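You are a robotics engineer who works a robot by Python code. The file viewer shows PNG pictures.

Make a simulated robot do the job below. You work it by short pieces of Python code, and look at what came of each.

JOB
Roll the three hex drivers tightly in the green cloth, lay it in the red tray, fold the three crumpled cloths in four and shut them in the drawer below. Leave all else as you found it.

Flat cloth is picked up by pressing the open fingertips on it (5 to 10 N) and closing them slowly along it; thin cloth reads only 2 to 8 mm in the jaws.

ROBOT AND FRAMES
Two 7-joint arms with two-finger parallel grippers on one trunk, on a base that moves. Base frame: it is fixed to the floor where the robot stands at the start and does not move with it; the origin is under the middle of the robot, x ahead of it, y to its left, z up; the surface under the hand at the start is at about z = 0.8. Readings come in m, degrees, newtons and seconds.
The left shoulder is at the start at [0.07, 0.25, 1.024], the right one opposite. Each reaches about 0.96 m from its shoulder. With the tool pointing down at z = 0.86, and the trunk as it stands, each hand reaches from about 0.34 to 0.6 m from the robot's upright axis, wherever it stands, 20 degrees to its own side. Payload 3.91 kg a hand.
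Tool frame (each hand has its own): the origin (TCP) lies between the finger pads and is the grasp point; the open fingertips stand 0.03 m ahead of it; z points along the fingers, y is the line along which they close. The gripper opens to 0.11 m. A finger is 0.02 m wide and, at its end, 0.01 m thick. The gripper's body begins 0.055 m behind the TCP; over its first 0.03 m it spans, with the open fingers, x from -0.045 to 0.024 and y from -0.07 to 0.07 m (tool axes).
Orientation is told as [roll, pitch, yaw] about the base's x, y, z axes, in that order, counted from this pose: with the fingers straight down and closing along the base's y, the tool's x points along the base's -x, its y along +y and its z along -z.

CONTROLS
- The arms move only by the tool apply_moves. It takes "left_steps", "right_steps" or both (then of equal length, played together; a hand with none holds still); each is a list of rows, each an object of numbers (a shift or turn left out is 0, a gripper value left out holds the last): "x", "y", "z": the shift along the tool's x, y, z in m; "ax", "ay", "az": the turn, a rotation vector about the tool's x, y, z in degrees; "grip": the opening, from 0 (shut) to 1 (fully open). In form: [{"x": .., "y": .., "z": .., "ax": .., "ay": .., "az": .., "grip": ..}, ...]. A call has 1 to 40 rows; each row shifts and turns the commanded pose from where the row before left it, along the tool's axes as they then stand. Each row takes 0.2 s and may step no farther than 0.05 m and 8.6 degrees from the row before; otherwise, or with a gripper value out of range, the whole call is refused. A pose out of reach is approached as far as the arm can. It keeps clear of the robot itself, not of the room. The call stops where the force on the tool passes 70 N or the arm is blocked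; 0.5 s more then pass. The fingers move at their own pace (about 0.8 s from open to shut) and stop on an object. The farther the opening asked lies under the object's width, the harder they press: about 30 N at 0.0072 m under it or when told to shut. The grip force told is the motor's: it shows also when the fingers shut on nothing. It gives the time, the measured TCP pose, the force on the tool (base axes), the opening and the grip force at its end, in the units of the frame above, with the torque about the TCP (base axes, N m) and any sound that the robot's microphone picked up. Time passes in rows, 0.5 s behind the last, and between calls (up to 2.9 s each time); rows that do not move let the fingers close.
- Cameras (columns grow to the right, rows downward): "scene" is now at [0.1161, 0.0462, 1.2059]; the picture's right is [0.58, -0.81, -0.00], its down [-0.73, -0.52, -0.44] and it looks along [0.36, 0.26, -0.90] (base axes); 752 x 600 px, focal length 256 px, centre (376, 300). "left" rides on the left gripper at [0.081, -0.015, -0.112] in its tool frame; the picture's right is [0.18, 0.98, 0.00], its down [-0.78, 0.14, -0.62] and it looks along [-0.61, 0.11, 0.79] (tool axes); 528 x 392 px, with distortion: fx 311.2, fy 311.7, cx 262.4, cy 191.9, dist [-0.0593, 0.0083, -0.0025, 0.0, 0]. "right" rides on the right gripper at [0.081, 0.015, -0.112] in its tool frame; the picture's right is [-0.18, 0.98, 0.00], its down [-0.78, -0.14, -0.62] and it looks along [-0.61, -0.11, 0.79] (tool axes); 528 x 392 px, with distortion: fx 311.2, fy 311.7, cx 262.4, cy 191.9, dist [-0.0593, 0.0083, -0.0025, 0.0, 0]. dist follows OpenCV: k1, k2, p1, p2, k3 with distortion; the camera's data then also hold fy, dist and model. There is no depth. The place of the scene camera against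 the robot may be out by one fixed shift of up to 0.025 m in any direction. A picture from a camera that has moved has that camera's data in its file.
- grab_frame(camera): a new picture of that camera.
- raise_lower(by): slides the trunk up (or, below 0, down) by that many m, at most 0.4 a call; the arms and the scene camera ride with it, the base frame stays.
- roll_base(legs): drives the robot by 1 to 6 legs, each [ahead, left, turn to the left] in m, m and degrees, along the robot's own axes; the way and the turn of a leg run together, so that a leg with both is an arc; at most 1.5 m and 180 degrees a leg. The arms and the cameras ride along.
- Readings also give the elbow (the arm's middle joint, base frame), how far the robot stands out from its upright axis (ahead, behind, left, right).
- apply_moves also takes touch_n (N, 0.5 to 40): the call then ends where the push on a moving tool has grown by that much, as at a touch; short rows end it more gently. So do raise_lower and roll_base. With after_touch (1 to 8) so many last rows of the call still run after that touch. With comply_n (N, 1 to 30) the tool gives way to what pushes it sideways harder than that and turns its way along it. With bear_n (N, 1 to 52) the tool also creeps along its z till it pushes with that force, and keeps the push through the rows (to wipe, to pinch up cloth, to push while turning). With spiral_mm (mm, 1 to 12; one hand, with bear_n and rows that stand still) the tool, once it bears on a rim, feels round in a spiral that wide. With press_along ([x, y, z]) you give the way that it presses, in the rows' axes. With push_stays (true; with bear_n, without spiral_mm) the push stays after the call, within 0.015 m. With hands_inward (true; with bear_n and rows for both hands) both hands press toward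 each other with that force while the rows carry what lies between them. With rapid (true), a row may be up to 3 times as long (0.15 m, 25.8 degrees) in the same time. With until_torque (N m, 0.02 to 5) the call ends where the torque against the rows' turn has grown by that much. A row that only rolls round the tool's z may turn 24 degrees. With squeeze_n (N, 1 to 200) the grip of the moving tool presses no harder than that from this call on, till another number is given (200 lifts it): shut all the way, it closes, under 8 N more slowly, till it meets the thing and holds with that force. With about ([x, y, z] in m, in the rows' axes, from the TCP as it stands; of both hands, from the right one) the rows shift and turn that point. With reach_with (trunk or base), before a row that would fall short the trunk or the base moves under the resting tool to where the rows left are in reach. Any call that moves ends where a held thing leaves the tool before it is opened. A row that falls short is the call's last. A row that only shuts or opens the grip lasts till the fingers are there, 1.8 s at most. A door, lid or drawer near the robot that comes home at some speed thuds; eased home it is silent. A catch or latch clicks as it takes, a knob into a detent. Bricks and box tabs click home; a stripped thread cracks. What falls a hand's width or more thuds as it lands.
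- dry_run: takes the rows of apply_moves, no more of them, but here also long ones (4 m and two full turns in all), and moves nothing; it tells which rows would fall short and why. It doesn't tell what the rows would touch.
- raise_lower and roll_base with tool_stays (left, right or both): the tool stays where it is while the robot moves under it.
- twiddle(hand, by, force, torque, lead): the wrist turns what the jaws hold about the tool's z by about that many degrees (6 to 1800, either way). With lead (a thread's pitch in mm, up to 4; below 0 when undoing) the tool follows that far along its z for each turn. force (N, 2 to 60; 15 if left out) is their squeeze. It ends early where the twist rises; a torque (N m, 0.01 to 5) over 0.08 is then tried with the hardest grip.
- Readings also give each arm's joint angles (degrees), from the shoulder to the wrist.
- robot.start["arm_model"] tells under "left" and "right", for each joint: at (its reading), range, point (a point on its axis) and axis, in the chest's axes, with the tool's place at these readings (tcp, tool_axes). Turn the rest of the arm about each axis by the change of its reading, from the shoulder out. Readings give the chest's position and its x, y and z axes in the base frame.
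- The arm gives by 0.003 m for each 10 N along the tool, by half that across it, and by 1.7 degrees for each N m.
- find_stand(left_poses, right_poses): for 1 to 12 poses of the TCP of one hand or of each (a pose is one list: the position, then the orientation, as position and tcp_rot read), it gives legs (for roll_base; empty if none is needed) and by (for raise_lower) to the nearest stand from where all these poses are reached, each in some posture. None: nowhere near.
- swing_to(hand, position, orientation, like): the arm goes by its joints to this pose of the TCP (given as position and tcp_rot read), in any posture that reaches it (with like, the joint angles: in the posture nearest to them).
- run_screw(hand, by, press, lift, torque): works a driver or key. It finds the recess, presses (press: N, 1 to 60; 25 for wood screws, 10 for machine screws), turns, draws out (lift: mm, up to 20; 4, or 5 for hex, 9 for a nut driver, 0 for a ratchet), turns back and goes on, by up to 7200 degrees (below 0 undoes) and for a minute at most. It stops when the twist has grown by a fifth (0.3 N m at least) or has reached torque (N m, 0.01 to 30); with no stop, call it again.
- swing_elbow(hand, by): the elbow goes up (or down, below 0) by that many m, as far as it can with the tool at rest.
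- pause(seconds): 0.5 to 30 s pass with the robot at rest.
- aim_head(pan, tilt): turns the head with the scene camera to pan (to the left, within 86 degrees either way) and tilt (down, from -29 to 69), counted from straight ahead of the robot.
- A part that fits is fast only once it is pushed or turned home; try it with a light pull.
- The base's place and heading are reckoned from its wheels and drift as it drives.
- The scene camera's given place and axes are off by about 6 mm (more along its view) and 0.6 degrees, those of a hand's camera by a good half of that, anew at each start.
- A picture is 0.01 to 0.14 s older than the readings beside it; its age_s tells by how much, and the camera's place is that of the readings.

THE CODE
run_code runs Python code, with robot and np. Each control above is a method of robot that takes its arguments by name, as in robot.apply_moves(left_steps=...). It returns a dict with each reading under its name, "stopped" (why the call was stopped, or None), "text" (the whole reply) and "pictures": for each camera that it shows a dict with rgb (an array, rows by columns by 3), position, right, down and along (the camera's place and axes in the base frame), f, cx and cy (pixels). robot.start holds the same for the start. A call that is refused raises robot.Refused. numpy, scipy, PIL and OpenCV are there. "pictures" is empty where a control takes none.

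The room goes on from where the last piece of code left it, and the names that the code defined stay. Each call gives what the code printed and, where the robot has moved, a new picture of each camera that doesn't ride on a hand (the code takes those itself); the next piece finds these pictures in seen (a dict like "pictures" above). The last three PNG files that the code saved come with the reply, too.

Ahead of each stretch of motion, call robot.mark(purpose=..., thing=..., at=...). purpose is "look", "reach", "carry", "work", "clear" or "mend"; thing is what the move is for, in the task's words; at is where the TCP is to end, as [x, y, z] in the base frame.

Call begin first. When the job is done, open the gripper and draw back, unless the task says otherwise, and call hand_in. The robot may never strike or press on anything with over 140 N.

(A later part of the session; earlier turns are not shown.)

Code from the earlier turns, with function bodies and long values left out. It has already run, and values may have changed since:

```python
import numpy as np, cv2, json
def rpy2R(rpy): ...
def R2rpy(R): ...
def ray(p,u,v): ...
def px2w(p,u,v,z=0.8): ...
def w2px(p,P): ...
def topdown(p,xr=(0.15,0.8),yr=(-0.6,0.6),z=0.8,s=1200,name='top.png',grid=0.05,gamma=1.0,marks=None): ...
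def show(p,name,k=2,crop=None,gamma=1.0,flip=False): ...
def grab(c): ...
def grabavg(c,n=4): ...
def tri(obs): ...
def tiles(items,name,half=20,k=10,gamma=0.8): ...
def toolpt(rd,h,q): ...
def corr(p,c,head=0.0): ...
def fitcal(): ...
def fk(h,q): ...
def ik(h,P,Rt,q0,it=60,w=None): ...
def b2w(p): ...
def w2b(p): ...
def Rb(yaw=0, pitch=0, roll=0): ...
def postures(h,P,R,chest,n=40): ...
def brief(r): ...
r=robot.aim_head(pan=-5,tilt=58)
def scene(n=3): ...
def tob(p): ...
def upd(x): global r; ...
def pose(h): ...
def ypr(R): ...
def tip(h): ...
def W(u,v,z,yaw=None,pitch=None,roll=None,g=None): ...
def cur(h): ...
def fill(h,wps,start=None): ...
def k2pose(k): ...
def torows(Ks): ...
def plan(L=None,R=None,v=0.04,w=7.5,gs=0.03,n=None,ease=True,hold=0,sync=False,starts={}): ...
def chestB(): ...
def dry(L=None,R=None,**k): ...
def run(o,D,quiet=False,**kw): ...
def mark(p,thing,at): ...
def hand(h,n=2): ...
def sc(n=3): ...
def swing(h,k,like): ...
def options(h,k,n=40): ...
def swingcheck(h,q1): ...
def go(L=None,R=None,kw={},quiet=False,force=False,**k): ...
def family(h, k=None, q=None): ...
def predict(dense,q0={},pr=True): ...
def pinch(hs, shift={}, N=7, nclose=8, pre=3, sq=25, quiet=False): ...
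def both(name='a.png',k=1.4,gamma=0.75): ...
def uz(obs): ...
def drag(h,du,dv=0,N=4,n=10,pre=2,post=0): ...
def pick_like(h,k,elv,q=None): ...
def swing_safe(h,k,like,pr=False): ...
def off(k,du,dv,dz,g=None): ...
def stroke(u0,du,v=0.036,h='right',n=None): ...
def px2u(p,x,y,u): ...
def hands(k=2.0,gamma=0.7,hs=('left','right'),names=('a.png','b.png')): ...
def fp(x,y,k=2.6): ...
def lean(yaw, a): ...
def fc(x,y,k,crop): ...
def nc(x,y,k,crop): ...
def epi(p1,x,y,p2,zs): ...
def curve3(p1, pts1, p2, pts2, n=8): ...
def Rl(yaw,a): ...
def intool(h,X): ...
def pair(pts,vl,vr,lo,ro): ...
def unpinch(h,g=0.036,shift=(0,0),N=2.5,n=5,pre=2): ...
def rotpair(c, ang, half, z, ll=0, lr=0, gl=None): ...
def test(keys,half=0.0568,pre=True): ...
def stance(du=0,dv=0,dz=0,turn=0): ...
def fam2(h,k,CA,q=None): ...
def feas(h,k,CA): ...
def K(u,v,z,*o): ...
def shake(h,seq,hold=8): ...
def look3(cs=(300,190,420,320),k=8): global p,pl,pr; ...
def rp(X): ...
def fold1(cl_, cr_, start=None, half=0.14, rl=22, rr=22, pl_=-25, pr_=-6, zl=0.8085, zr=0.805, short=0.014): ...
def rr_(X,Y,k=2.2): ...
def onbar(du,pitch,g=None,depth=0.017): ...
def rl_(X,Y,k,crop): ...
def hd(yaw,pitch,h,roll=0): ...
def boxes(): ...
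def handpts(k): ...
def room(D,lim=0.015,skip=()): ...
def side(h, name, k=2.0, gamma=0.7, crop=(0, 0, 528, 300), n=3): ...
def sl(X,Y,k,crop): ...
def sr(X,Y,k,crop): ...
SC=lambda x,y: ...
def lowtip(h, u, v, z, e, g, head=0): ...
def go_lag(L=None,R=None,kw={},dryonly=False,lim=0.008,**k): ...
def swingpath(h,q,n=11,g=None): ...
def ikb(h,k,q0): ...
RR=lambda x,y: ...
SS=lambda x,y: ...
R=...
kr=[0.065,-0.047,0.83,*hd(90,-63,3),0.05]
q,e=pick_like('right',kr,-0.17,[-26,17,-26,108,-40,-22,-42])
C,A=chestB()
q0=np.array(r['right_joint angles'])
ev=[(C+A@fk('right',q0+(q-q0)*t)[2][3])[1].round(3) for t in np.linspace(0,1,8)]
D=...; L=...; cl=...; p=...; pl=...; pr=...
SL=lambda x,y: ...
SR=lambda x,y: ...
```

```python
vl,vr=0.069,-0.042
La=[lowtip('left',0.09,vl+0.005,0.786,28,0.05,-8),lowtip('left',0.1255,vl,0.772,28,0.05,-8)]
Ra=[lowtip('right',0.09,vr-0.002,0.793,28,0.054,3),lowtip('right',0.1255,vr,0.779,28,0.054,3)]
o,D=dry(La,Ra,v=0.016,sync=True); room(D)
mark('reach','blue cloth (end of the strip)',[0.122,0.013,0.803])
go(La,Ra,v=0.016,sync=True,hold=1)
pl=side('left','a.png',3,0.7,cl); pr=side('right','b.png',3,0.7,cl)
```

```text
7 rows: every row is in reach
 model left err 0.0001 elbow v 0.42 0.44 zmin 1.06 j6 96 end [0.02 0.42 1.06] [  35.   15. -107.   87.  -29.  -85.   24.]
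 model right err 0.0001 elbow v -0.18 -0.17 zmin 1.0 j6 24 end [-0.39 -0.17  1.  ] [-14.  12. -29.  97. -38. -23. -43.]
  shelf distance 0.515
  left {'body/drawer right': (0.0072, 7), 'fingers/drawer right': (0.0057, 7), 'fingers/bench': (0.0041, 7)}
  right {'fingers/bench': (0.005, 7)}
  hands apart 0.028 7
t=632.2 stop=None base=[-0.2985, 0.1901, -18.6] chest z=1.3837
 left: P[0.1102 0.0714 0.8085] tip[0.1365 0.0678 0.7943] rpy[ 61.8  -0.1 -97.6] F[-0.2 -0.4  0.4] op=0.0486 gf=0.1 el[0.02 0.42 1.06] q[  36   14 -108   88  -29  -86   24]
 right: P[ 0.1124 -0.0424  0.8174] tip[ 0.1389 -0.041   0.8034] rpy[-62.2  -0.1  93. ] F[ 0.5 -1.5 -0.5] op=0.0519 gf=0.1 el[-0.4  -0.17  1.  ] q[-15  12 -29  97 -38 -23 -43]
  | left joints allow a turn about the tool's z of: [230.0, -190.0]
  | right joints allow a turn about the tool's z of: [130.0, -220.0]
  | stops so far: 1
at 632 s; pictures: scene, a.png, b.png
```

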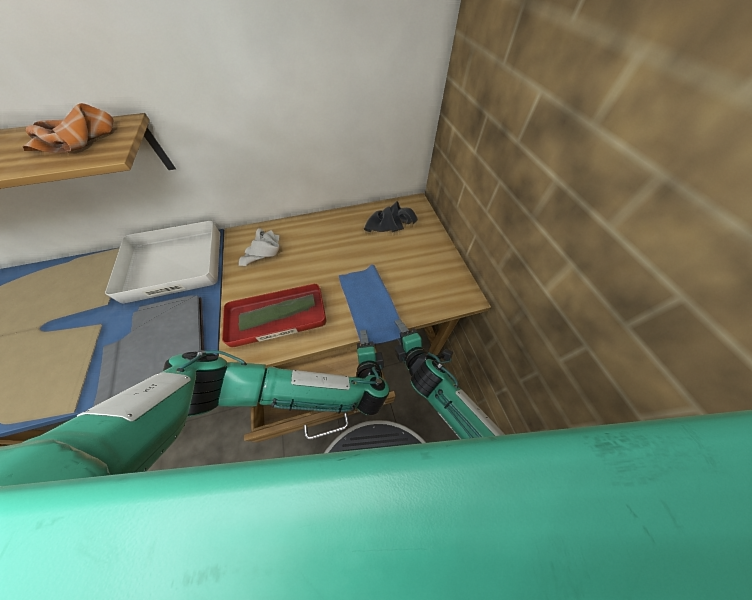

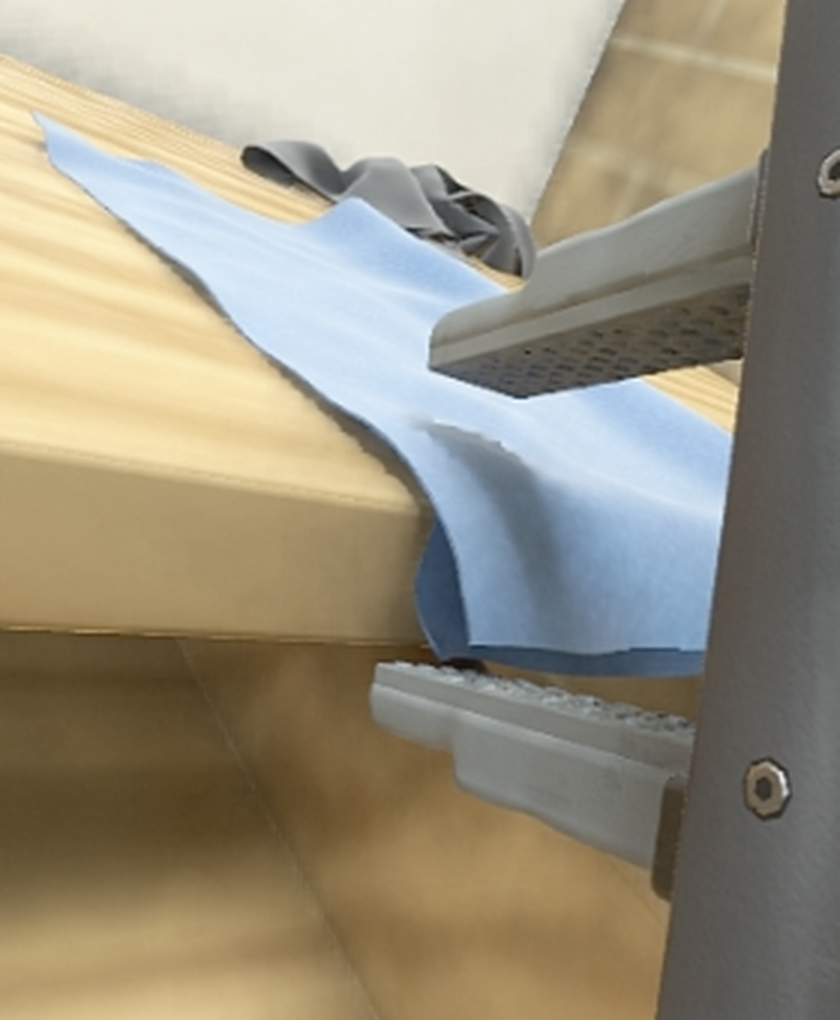

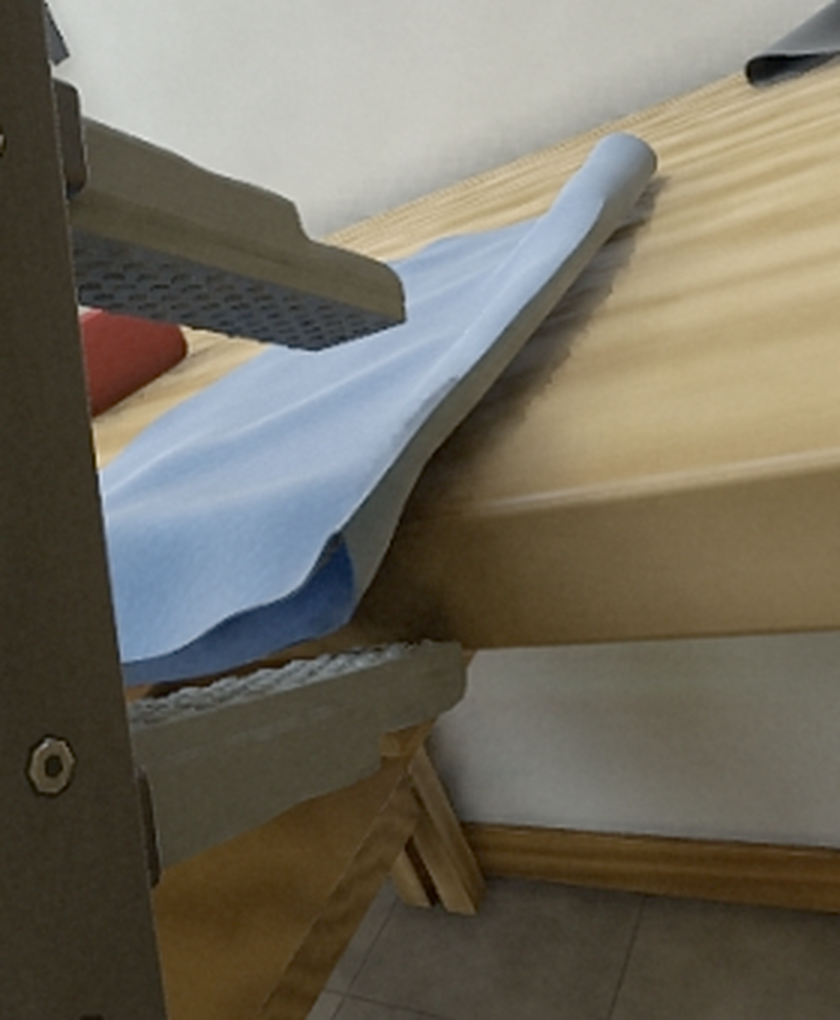

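```python
print(cur('left'), cur('right'))
```

```text
[  0.13645355   0.06783308   0.7943235  -93.52003792 -61.58599339
  -6.74066072   0.05      ] [  0.13889672  -0.04098921   0.80340842  91.31175466 -62.16646565
   2.70010455   0.054     ]
at 632 s; pictures: none, as the robot has not moved
```

```python
look3(cs=(250,120,500,380),k=4)
```

```text
at 632 s; pictures: a.png, b.png, c.png
```

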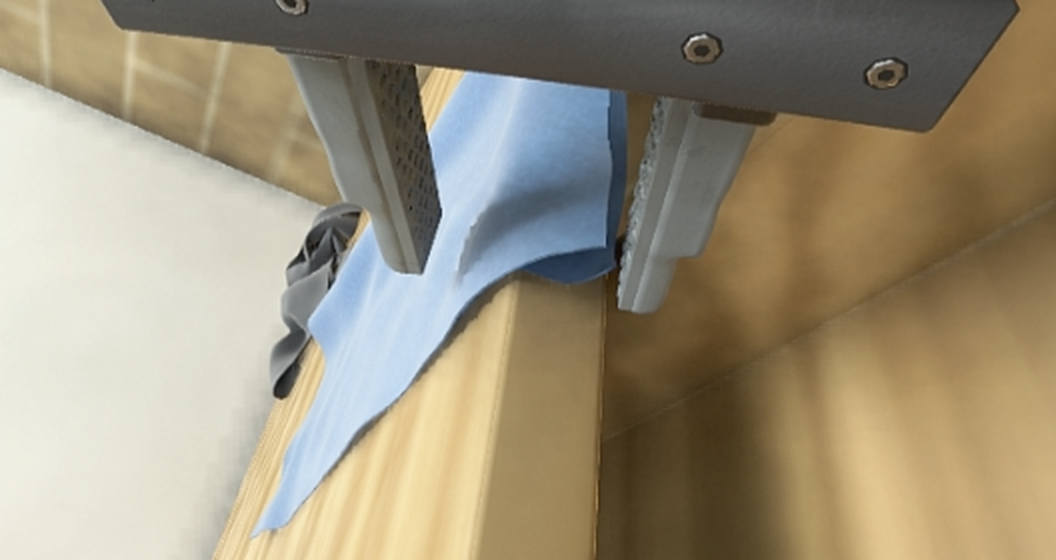

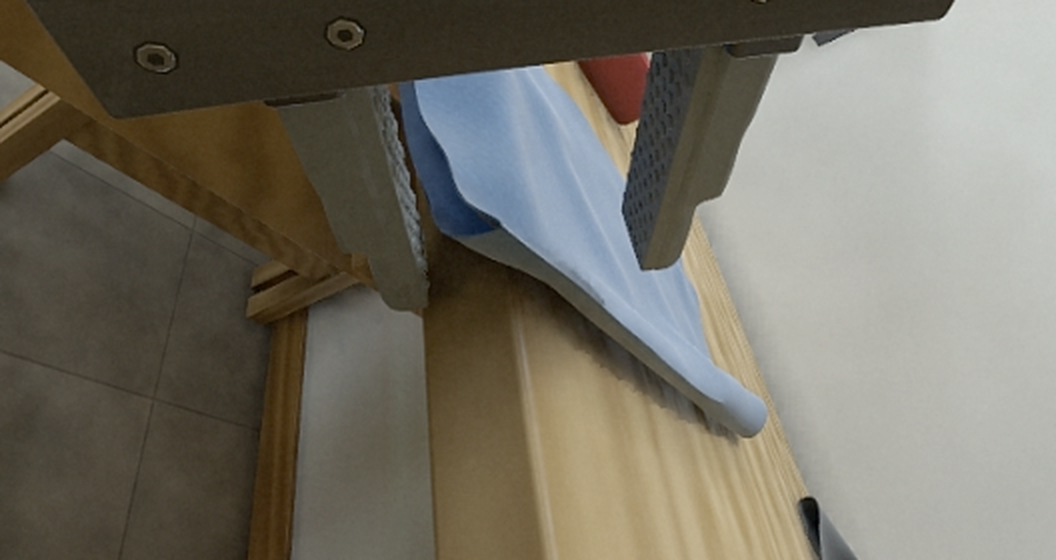

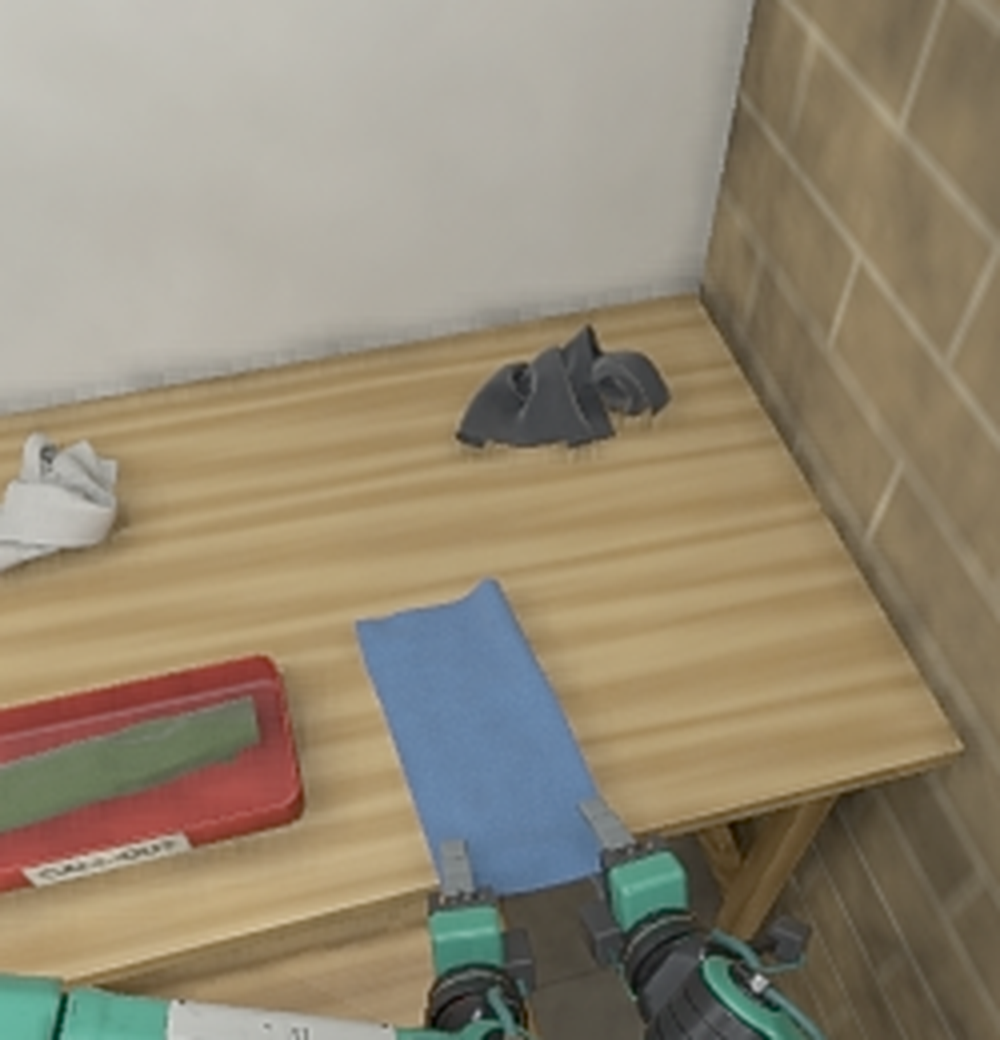

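```python
mark('reach','blue cloth',[0.105,0.069,0.81])
L=[lowtip('left',0.1245,0.069,0.781,28,0.038,-8),lowtip('left',0.1235,0.069,0.792,28,0.02,-8),lowtip('left',0.123,0.069,0.802,28,0.0,-8)]
R=[lowtip('right',0.1245,-0.042,0.787,28,0.04,3),lowtip('right',0.1235,-0.042,0.796,28,0.02,3),lowtip('right',0.123,-0.042,0.804,28,0.0,3)]
go_lag(L,R,v=0.008,gs=0.008,sync=True)
look3(cs=(300,240,460,380),k=6)
```

```text
12 every row is in reach
 model left err 0.0 elbow v 0.42 0.42 zmin 1.06 j6 87 end [0.02 0.42 1.06] [  35.   15. -108.   90.  -29.  -87.   24.]
 model right err 0.0 elbow v -0.17 -0.17 zmin 1.0 j6 23 end [-0.41 -0.17  1.  ] [-17.  12. -28.  99. -39. -23. -43.]
  shelf distance 0.513
  left {'body/drawer right': (0.0079, 0), 'fingers/drawer right': (0.006, 0), 'fingers/bench': (0.0049, 0)}
  right {'fingers/bench': (0.0042, 0)}
  hands apart 0.028 0
t=635.5 stop=None base=[-0.2985, 0.1901, -18.6] chest z=1.3838
 left: P[0.0969 0.0734 0.8158] tip[0.1232 0.0696 0.8019] rpy[ 62.3  -0.2 -98. ] F[ 0.  -0.9  0.2] op=0.0024 gf=30.1 el[0.02 0.42 1.06] q[  35   15 -108   90  -30  -88   24]
 right: P[ 0.0962 -0.0435  0.8197] tip[ 0.1227 -0.0422  0.8058] rpy[-62.4   0.1  93. ] F[ 1.  -1.7  3.5] op=0.0021 gf=30.1 el[-0.41 -0.17  1.  ] q[-17  12 -28  99 -40 -22 -42]
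  | left joints allow a turn about the tool's z of: [230.0, -190.0]
  | right joints allow a turn about the tool's z of: [130.0, -220.0]
  | stops so far: 1
at 636 s; pictures: scene, a.png, b.png, c.png
```

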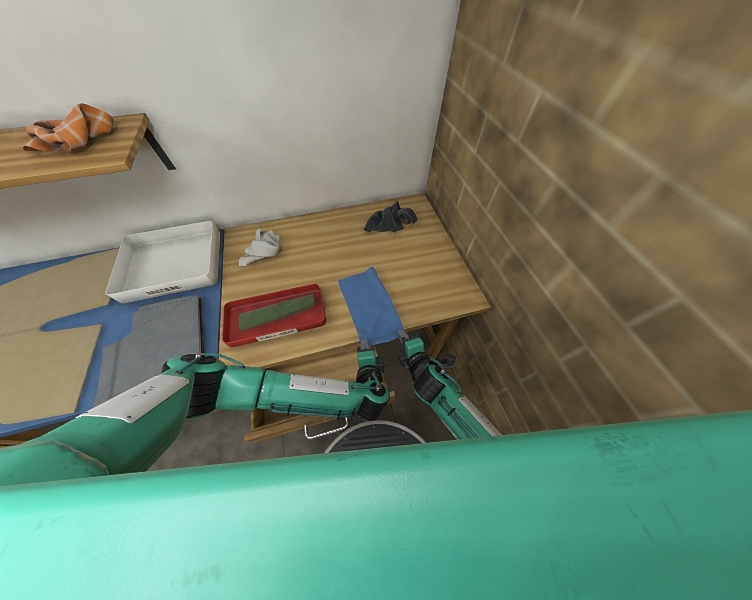

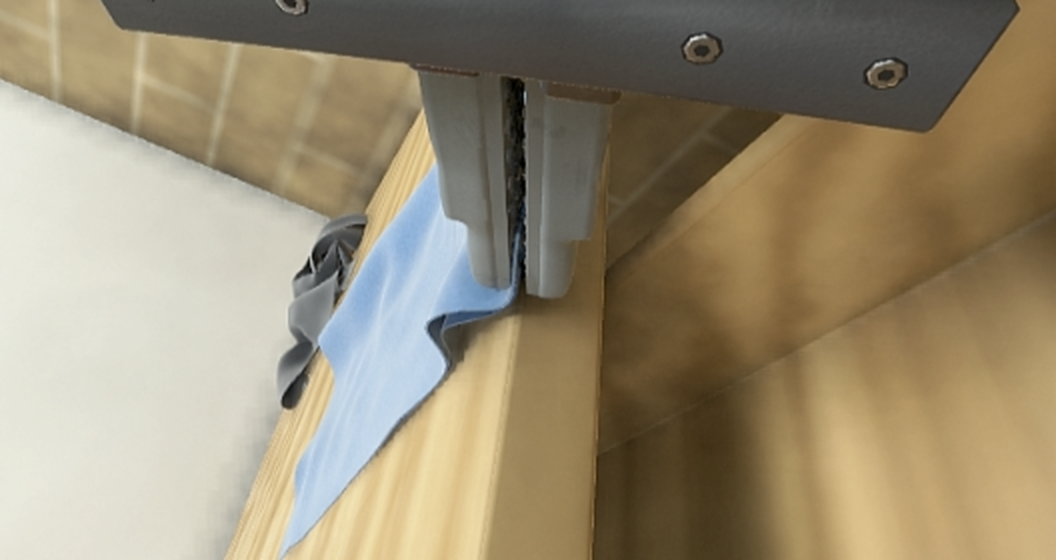

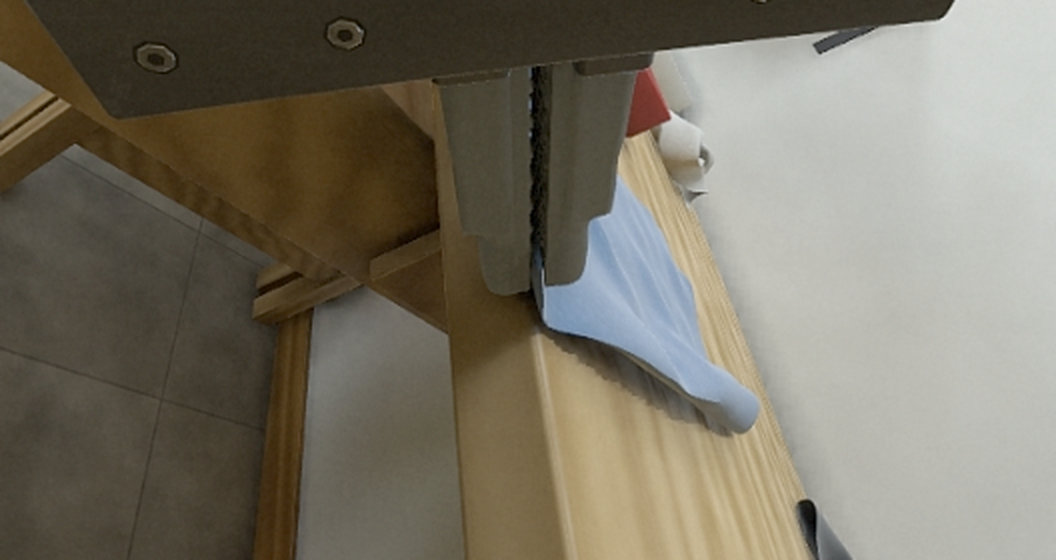

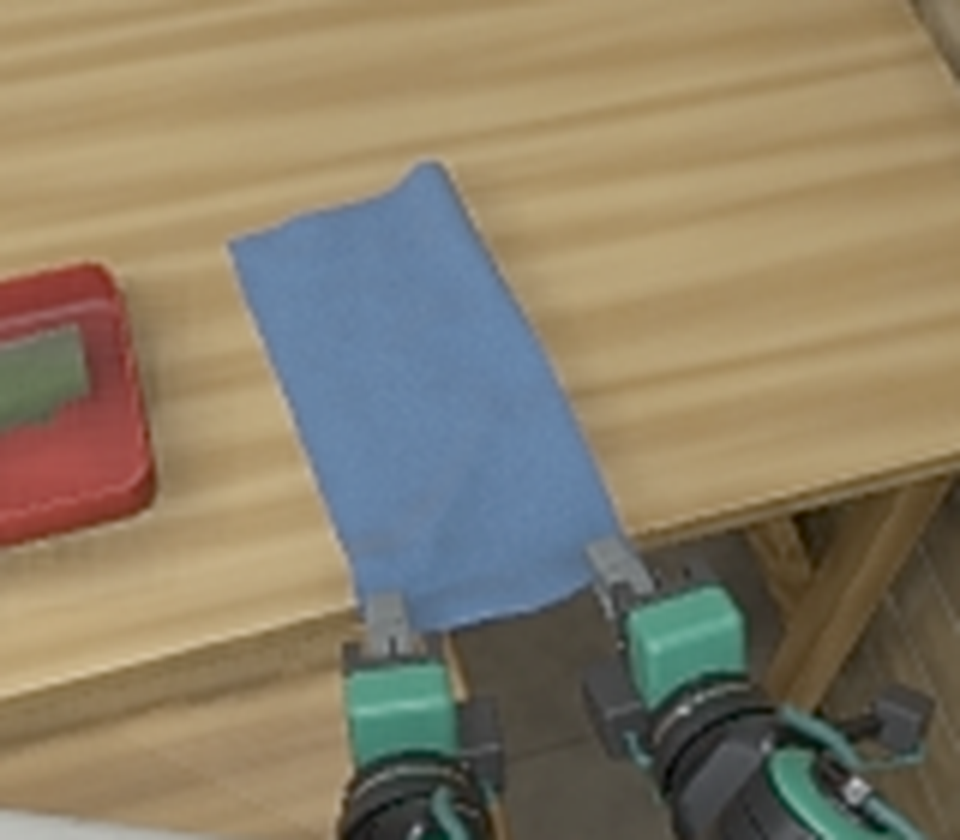

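```python
def both(seq,vl,vr,hl=-8,hr=3,g=None):
    L=[];R=[]
    for s in seq:
        u,z,pt=s[:3]; dv=s[3] if len(s)>3 else 0
        L.append(W(u,vl+dv,z,*hd(-90,pt,hl),g)); R.append(W(u,vr+dv,z,*hd(90,pt,hr),g))
    return L,R
seq=[(0.115,0.85,-56,0.002),(0.095,0.91,-38,0.006),(0.08,0.95,-20,0.01),(0.10,0.935,-10,0.01),(0.115,0.922,0,0.01),(0.16,0.90,8,0.01),(0.2,0.86,14,0.01),(0.228,0.817,18,0.01)]
L,R=both(seq,0.069,-0.042)
o,D=dry(L,R,v=0.02,sync=True); room(D,0.02)
for k in (D['left'][-1],D['right'][-1]): print(k.round(3), k2pose(k)[1].round(2))
```

```text
21 rows: every row is in reach
 model left err 0.0001 elbow v 0.36 0.45 zmin 1.06 j6 100 end [0.09 0.36 1.12] [ 48.   9. -72.  58.  63. -89. -42.]
 model right err 0.0 elbow v -0.24 -0.15 zmin 1.0 j6 114 end [-0.05 -0.15  1.07] [  37.   -0.  -38.   55.   27. -103.  -72.]
  shelf distance 0.432
  left {'body/drawer right': (0.0145, 0), 'fingers/bench': (0.0064, 0)}
  right {'fingers/bench': (0.0091, 0)}
  hands apart 0.005 21
[  0.228   0.079   0.817 -97.613  17.836   2.465   0.   ] [[ 0.14  0.94 -0.31]
 [ 0.99 -0.13  0.04]
 [ 0.   -0.31 -0.95]]
[ 0.228 -0.032  0.817 92.853 17.977 -0.927  0.   ] [[ 0.05 -0.95 -0.31]
 [-1.   -0.05 -0.02]
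 [-0.    0.31 -0.95]]
at 636 s; pictures: scene
```

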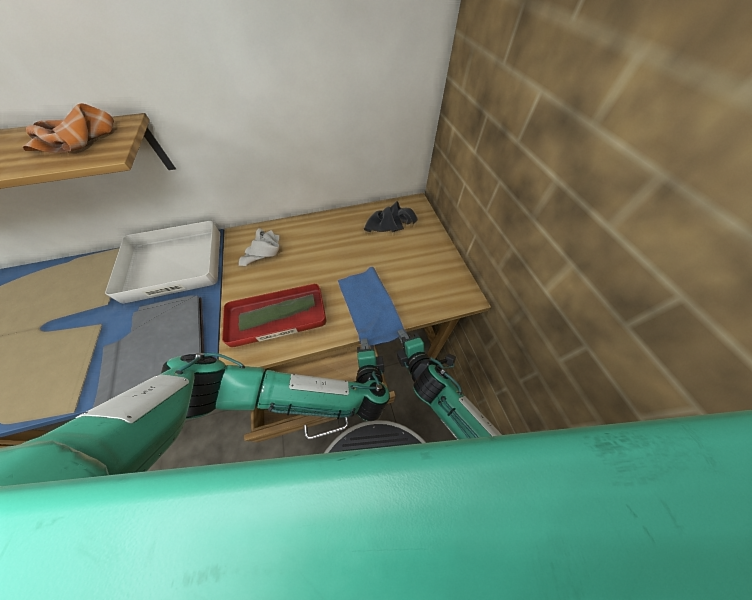

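```python
def both(seq,vl,vr,rl=-8,rr=5,g=None):
    L=[];R=[]
    for s in seq:
        u,z,pt=s[:3]; dv=s[3] if len(s)>3 else 0
        L.append(W(u,vl+dv,z,-90,pt,rl,g)); R.append(W(u,vr+dv,z,90,pt,rr,g))
    return L,R
L,R=both(seq,0.069,-0.042)
o,D=dry(L,R,v=0.02,sync=True); room(D,0.02)
for k in (D['left'][8],D['right'][8],D['left'][-1],D['right'][-1]): print(k.round(3), k2pose(k)[1].round(2))
```

```text
21 rows: every row is in reach
 model left err 0.0001 elbow v 0.4 0.48 zmin 1.06 j6 94 end [0.09 0.4  1.12] [ 47.  14. -71.  63.  69. -81. -36.]
 model right err 0.0 elbow v -0.26 -0.15 zmin 1.0 j6 113 end [-0.06 -0.15  1.07] [  35.    0.  -34.   56.   29. -102.  -72.]
 GUARD ['right elbow at wall']
  shelf distance 0.421
  left {'body/drawer right': (0.0145, 0), 'fingers/bench': (0.0064, 0)}
  right {'fingers/bench': (0.0091, 0)}
  hands apart 0.031 0
[  0.085   0.077   0.936 -90.    -29.009  -8.      0.   ] [[ 0.07  0.87  0.48]
 [ 0.99  0.   -0.14]
 [-0.12  0.48 -0.87]]
[  0.085  -0.034   0.936  90.    -29.009   5.      0.   ] [[ 0.04 -0.87  0.48]
 [-1.    0.    0.09]
 [-0.08 -0.48 -0.87]]
[  0.228   0.079   0.817 -90.     18.     -8.      0.   ] [[-0.04  0.95 -0.31]
 [ 0.99  0.   -0.14]
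 [-0.13 -0.31 -0.94]]
[ 0.228 -0.032  0.817 90.    18.     5.     0.   ] [[-0.03 -0.95 -0.31]
 [-1.    0.    0.09]
 [-0.08  0.31 -0.95]]
at 636 s; pictures: scene
```

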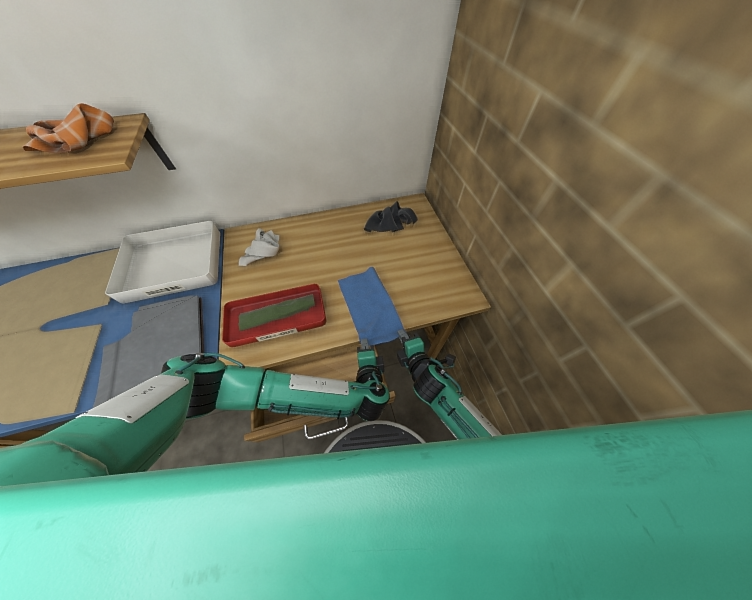

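```python
seq=[(0.115,0.85,-56,0.002),(0.095,0.91,-38,0.008),(0.082,0.948,-20,0.014),(0.10,0.935,-10,0.014),(0.115,0.922,0,0.014),(0.16,0.90,8,0.014),(0.2,0.86,14,0.014),(0.228,0.817,18,0.014)]
L,R=both(seq,0.069,-0.042,rl=-10,rr=1)
o,D=dry(L,R,v=0.02,sync=True); room(D,0.02)
if not predict(D,pr=False)['bad']:
    mark('work','blue cloth: second fold',[0.075,0.085,0.975])
    go(L[:3],R[:3],v=0.016,sync=True,hold=1)
    look3(cs=(280,220,460,400),k=5)
```

```text
21 rows: every row is in reach
 model left err 0.0001 elbow v 0.41 0.49 zmin 1.06 j6 91 end [0.09 0.41 1.13] [ 47.  16. -73.  64.  73. -78. -36.]
 model right err 0.0 elbow v -0.22 -0.14 zmin 0.99 j6 114 end [-0.05 -0.14  1.07] [  36.   -1.  -36.   55.   27. -103.  -70.]
  shelf distance 0.412
  left {'body/drawer right': (0.0145, 0), 'fingers/bench': (0.0064, 0)}
  right {'fingers/bench': (0.0091, 0)}
  hands apart 0.031 0
t=638.5 stop=None base=[-0.2985, 0.1901, -18.6] chest z=1.3835
 left: P[0.0725 0.0873 0.9762] tip[0.0825 0.0822 0.9484] rpy[ 20.2  -9.1 -93.6] F[ 0.  -0.8 -0.5] op=0.0024 gf=30.2 el[0.07 0.48 1.12] q[ 44  26 -86 122  25 -91   9]
 right: P[ 0.072  -0.0285  0.9744] tip[ 0.0821 -0.0279  0.9461] rpy[-19.6  -1.1  90.5] F[ 0.4 -0.6 -0.3] op=0.0021 gf=29.9 el[-0.28 -0.2   0.99] q[   2   13  -34  125    4 -101  -63]
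  | left joints allow a turn about the tool's z of: [170.0, -160.0]
  | right joints allow a turn about the tool's z of: [60.0, -210.0]
  | stops so far: 1
at 638 s; pictures: scene, a.png, b.png, c.png
```

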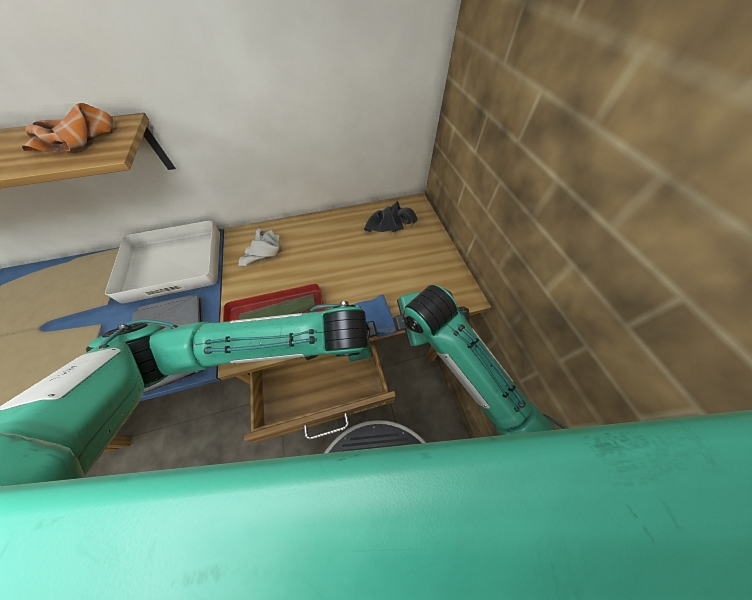

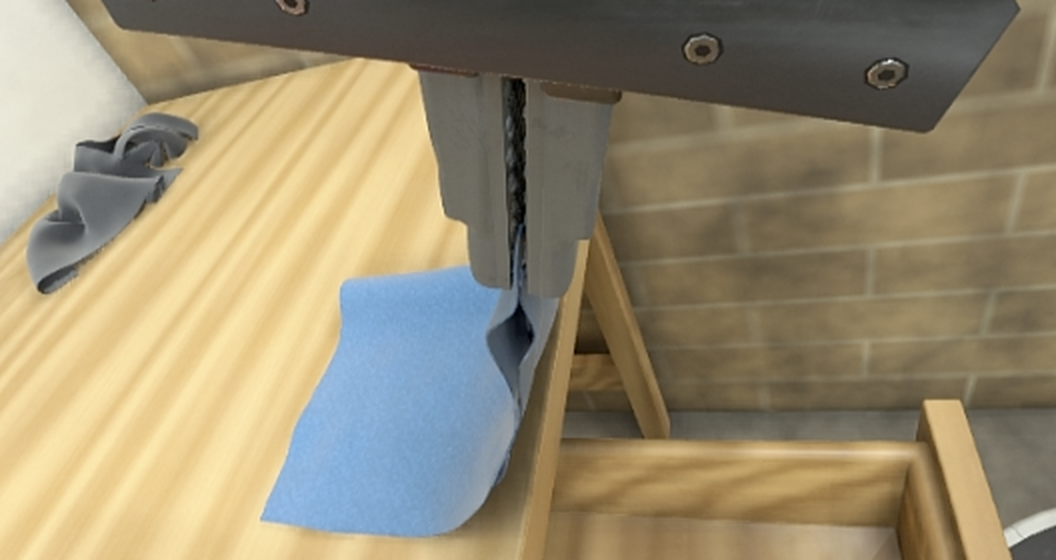

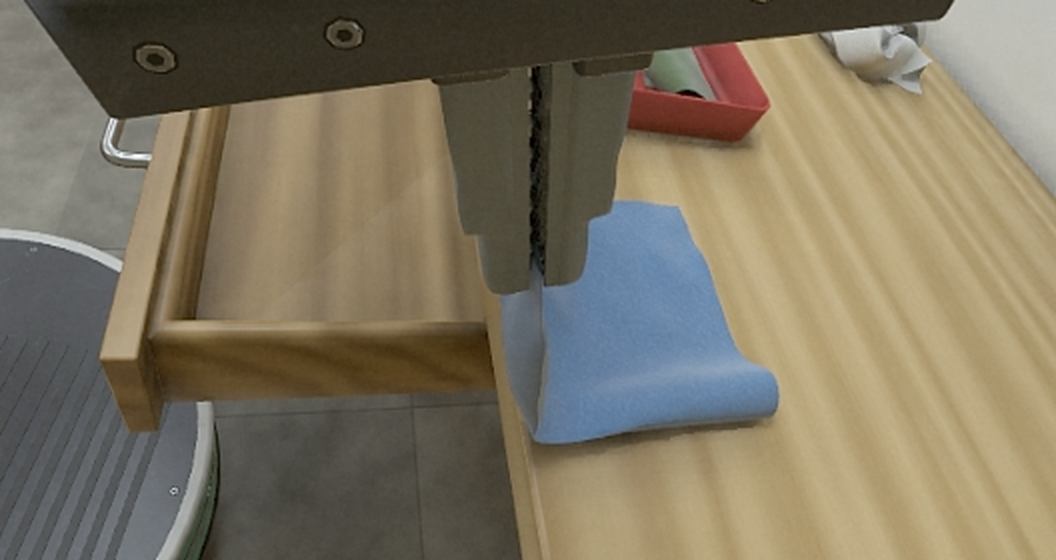

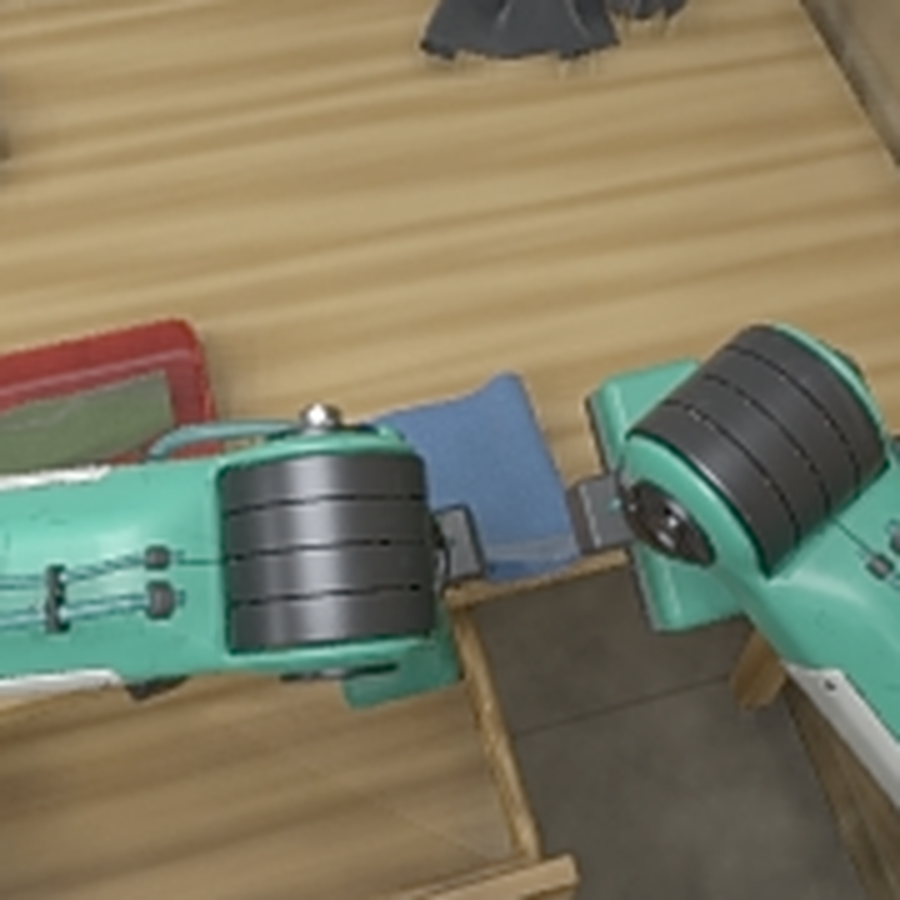

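```python
def fl(X,Y,k=2): return (528-1-(X/k-0.25), 280-1-(Y/k-0.25))
print('left cam: far open corner',px2w(pl,*fl(262,519),0.803).round(3),'far fold',px2w(pl,*fl(343,283),0.815).round(3))
print('right cam: far open corner',px2w(pr,*fl(679,208),0.803).round(3),'far fold',px2w(pr,*fl(777,400),0.811).round(3))
print('bench edge L',px2w(pl,*fl(520,555),0.801).round(3),px2w(pl,*fl(575,290),0.801).round(3),'R',px2w(pr,*fl(545,550),0.801).round(3))
topdown(pl,(0.05,0.35),(-0.12,0.18),0.803,2500,'a.png',0.02,0.9); topdown(pr,(0.05,0.35),(-0.12,0.18),0.803,2500,'b.png',0.02,0.7)
```

```text
left cam: far open corner [0.265 0.103 0.803] far fold [ 0.273 -0.034  0.815]
right cam: far open corner [0.265 0.113 0.803] far fold [ 0.272 -0.021  0.811]
bench edge L [0.13  0.107 0.801] [ 0.124 -0.028  0.801] R [ 0.13  -0.073  0.801]
at 638 s; pictures: a.png, b.png
```

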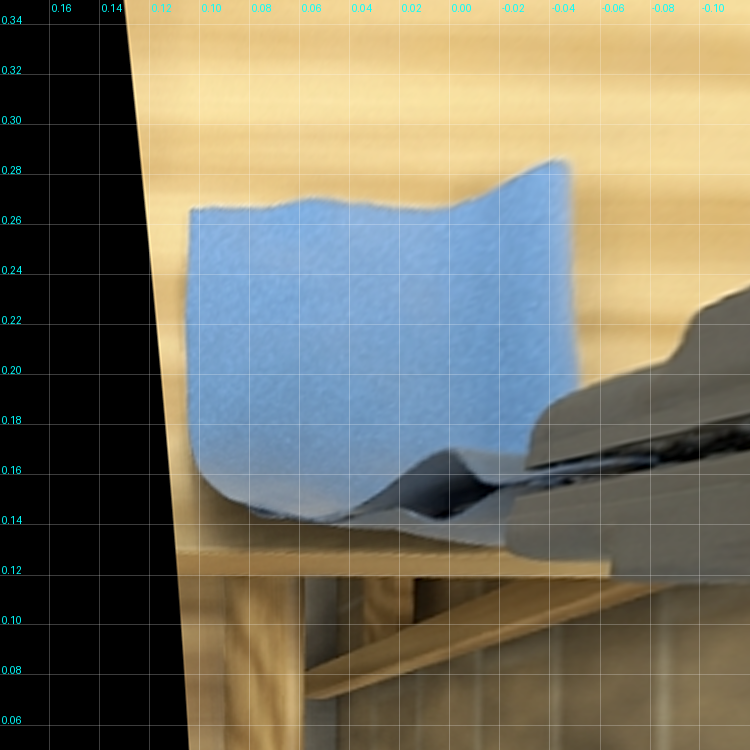

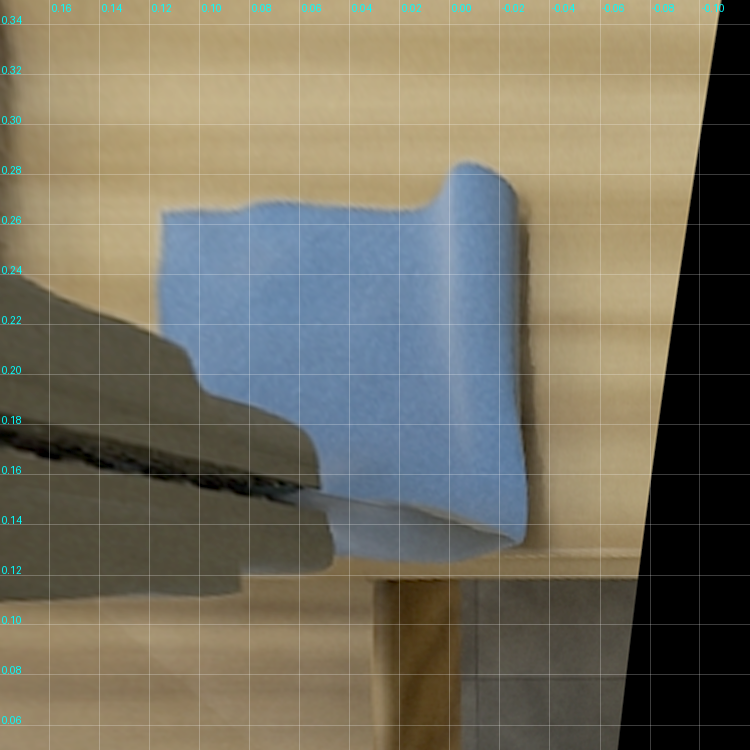

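```python
seq=[(0.067,0.948,-20,0.016),(0.09,0.938,-11,0.02),(0.118,0.922,0,0.023),(0.16,0.897,8,0.025)]
L,R=both(seq,0.069,-0.042,rl=-10,rr=1)
o,D=dry(L,R,v=0.014,sync=True); room(D,0.02)
go(L,R,v=0.014,sync=True,hold=1)
look3(cs=(280,220,460,400),k=5)
```

```text
12 rows: every row is in reach
 model left err 0.0001 elbow v 0.48 0.5 zmin 1.12 j6 92 end [0.09 0.49 1.14] [ 47.  27. -75.  97.  62. -80. -14.]
 model right err 0.0001 elbow v -0.2 -0.16 zmin 0.99 j6 114 end [-0.13 -0.18  1.03] [  24.    7.  -36.   91.   25. -113.  -61.]
  shelf distance 0.419
  left {}
  right {}
  hands apart 0.037 0
t=641.5 stop=None base=[-0.2985, 0.1901, -18.6] chest z=1.3835
 left: P[0.1641 0.0995 0.9255] tip[0.1599 0.0944 0.8962] rpy[ -8.2  -9.8 -88.5] F[-0.1 -0.6 -0.3] op=0.0024 gf=30.1 el[0.08 0.49 1.13] q[ 46  26 -75  97  61 -81 -14]
 right: P[ 0.1647 -0.0175  0.9269] tip[ 0.1606 -0.0169  0.8972] rpy[ 7.9 -1.1 89.9] F[-0.3  0.3 -0.5] op=0.0021 gf=30.1 el[-0.14 -0.17  1.02] q[  22    5  -33   92   21 -114  -64]
  | left joints allow a turn about the tool's z of: [160.0, -230.0]
  | right joints allow a turn about the tool's z of: [230.0, -130.0]
  | stops so far: 1
at 641 s; pictures: scene, a.png, b.png, c.png
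```

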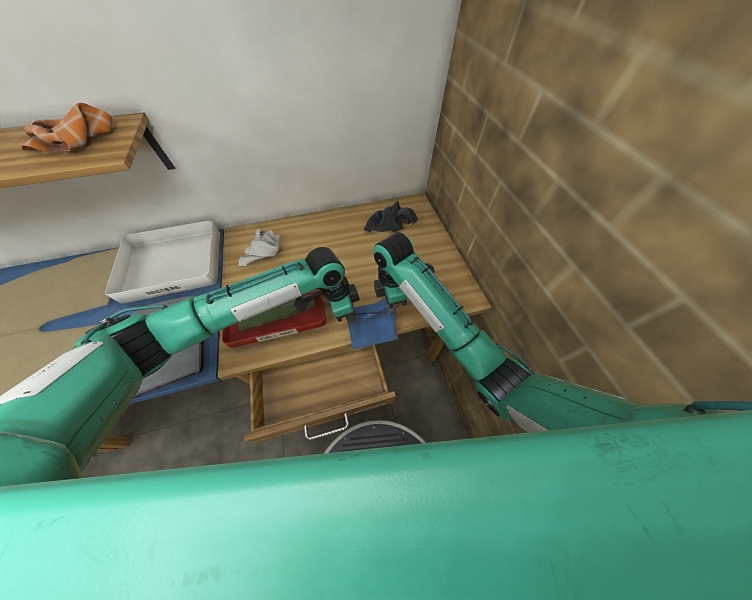

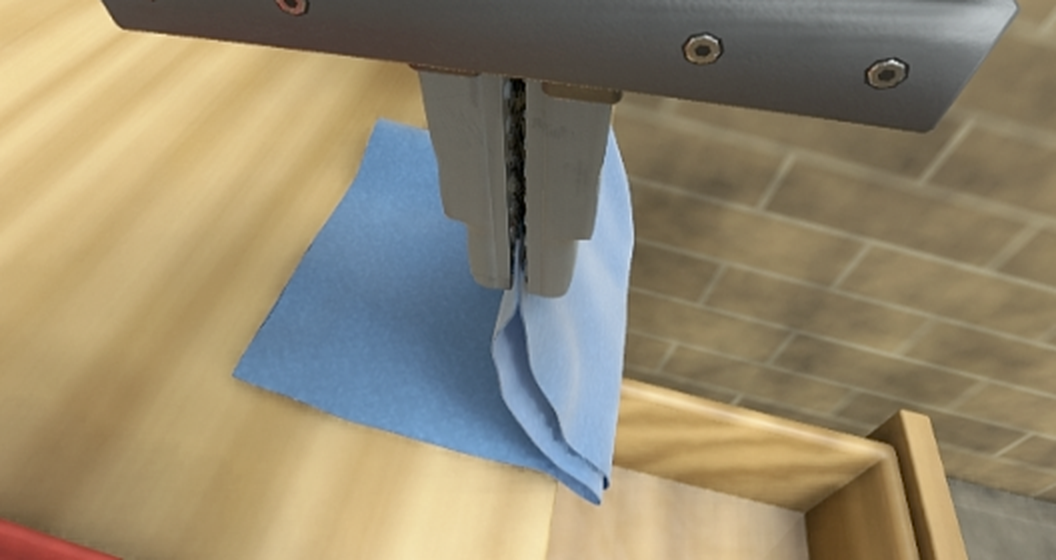

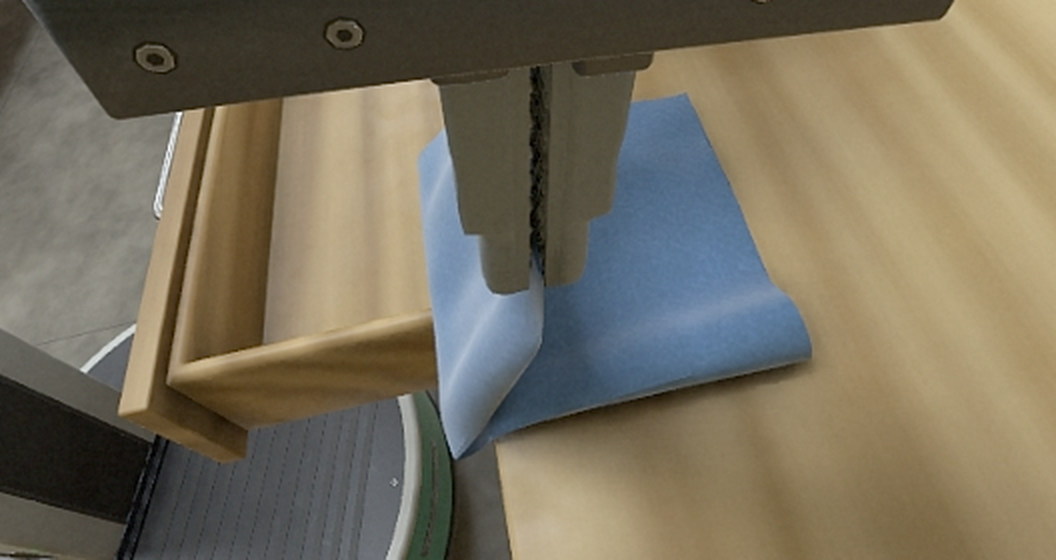

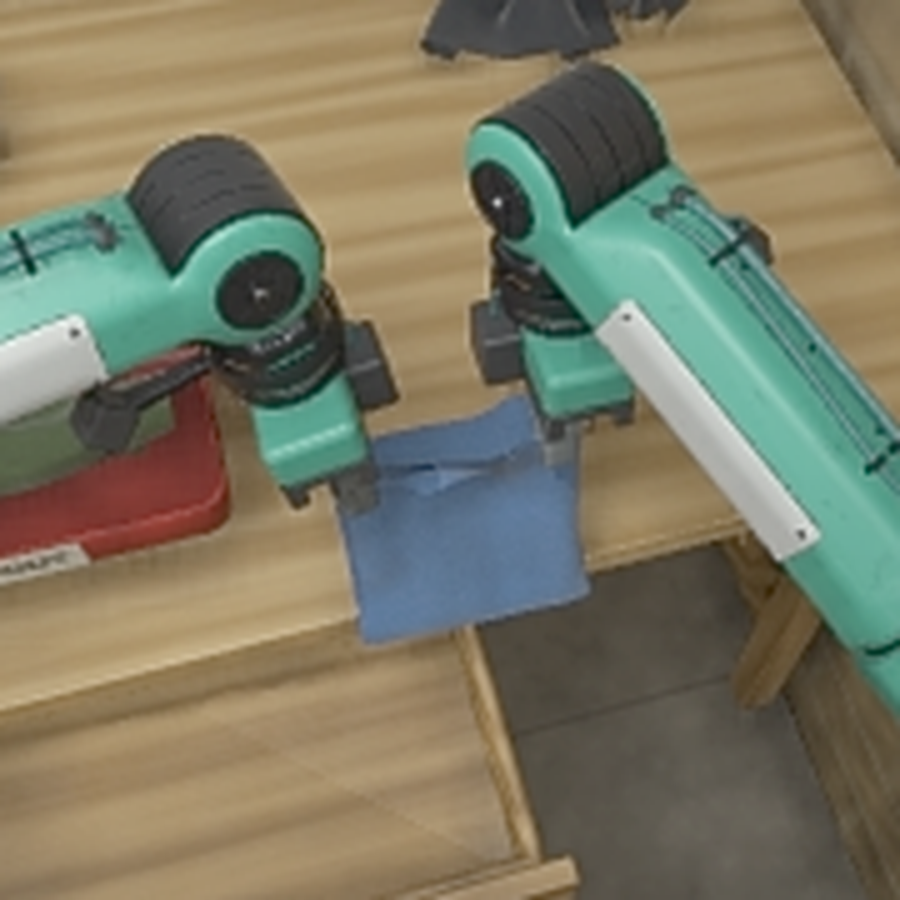

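```python
print('left cam: far open corner',px2w(pl,*fl(234,375),0.803).round(3),'far fold',px2w(pl,*fl(378,119),0.815).round(3))
print('right cam: far open corner',px2w(pr,*fl(686,94),0.803).round(3),'far fold',px2w(pr,*fl(812,350),0.811).round(3))
topdown(pl,(0.05,0.35),(-0.12,0.18),0.803,2500,'a.png',0.02,0.9); topdown(pr,(0.05,0.35),(-0.12,0.18),0.803,2500,'b.png',0.02,0.7)
```

```text
left cam: far open corner [0.252 0.103 0.803] far fold [ 0.249 -0.038  0.815]
right cam: far open corner [0.252 0.115 0.803] far fold [ 0.25  -0.028  0.811]
at 641 s; pictures: a.png, b.png
```

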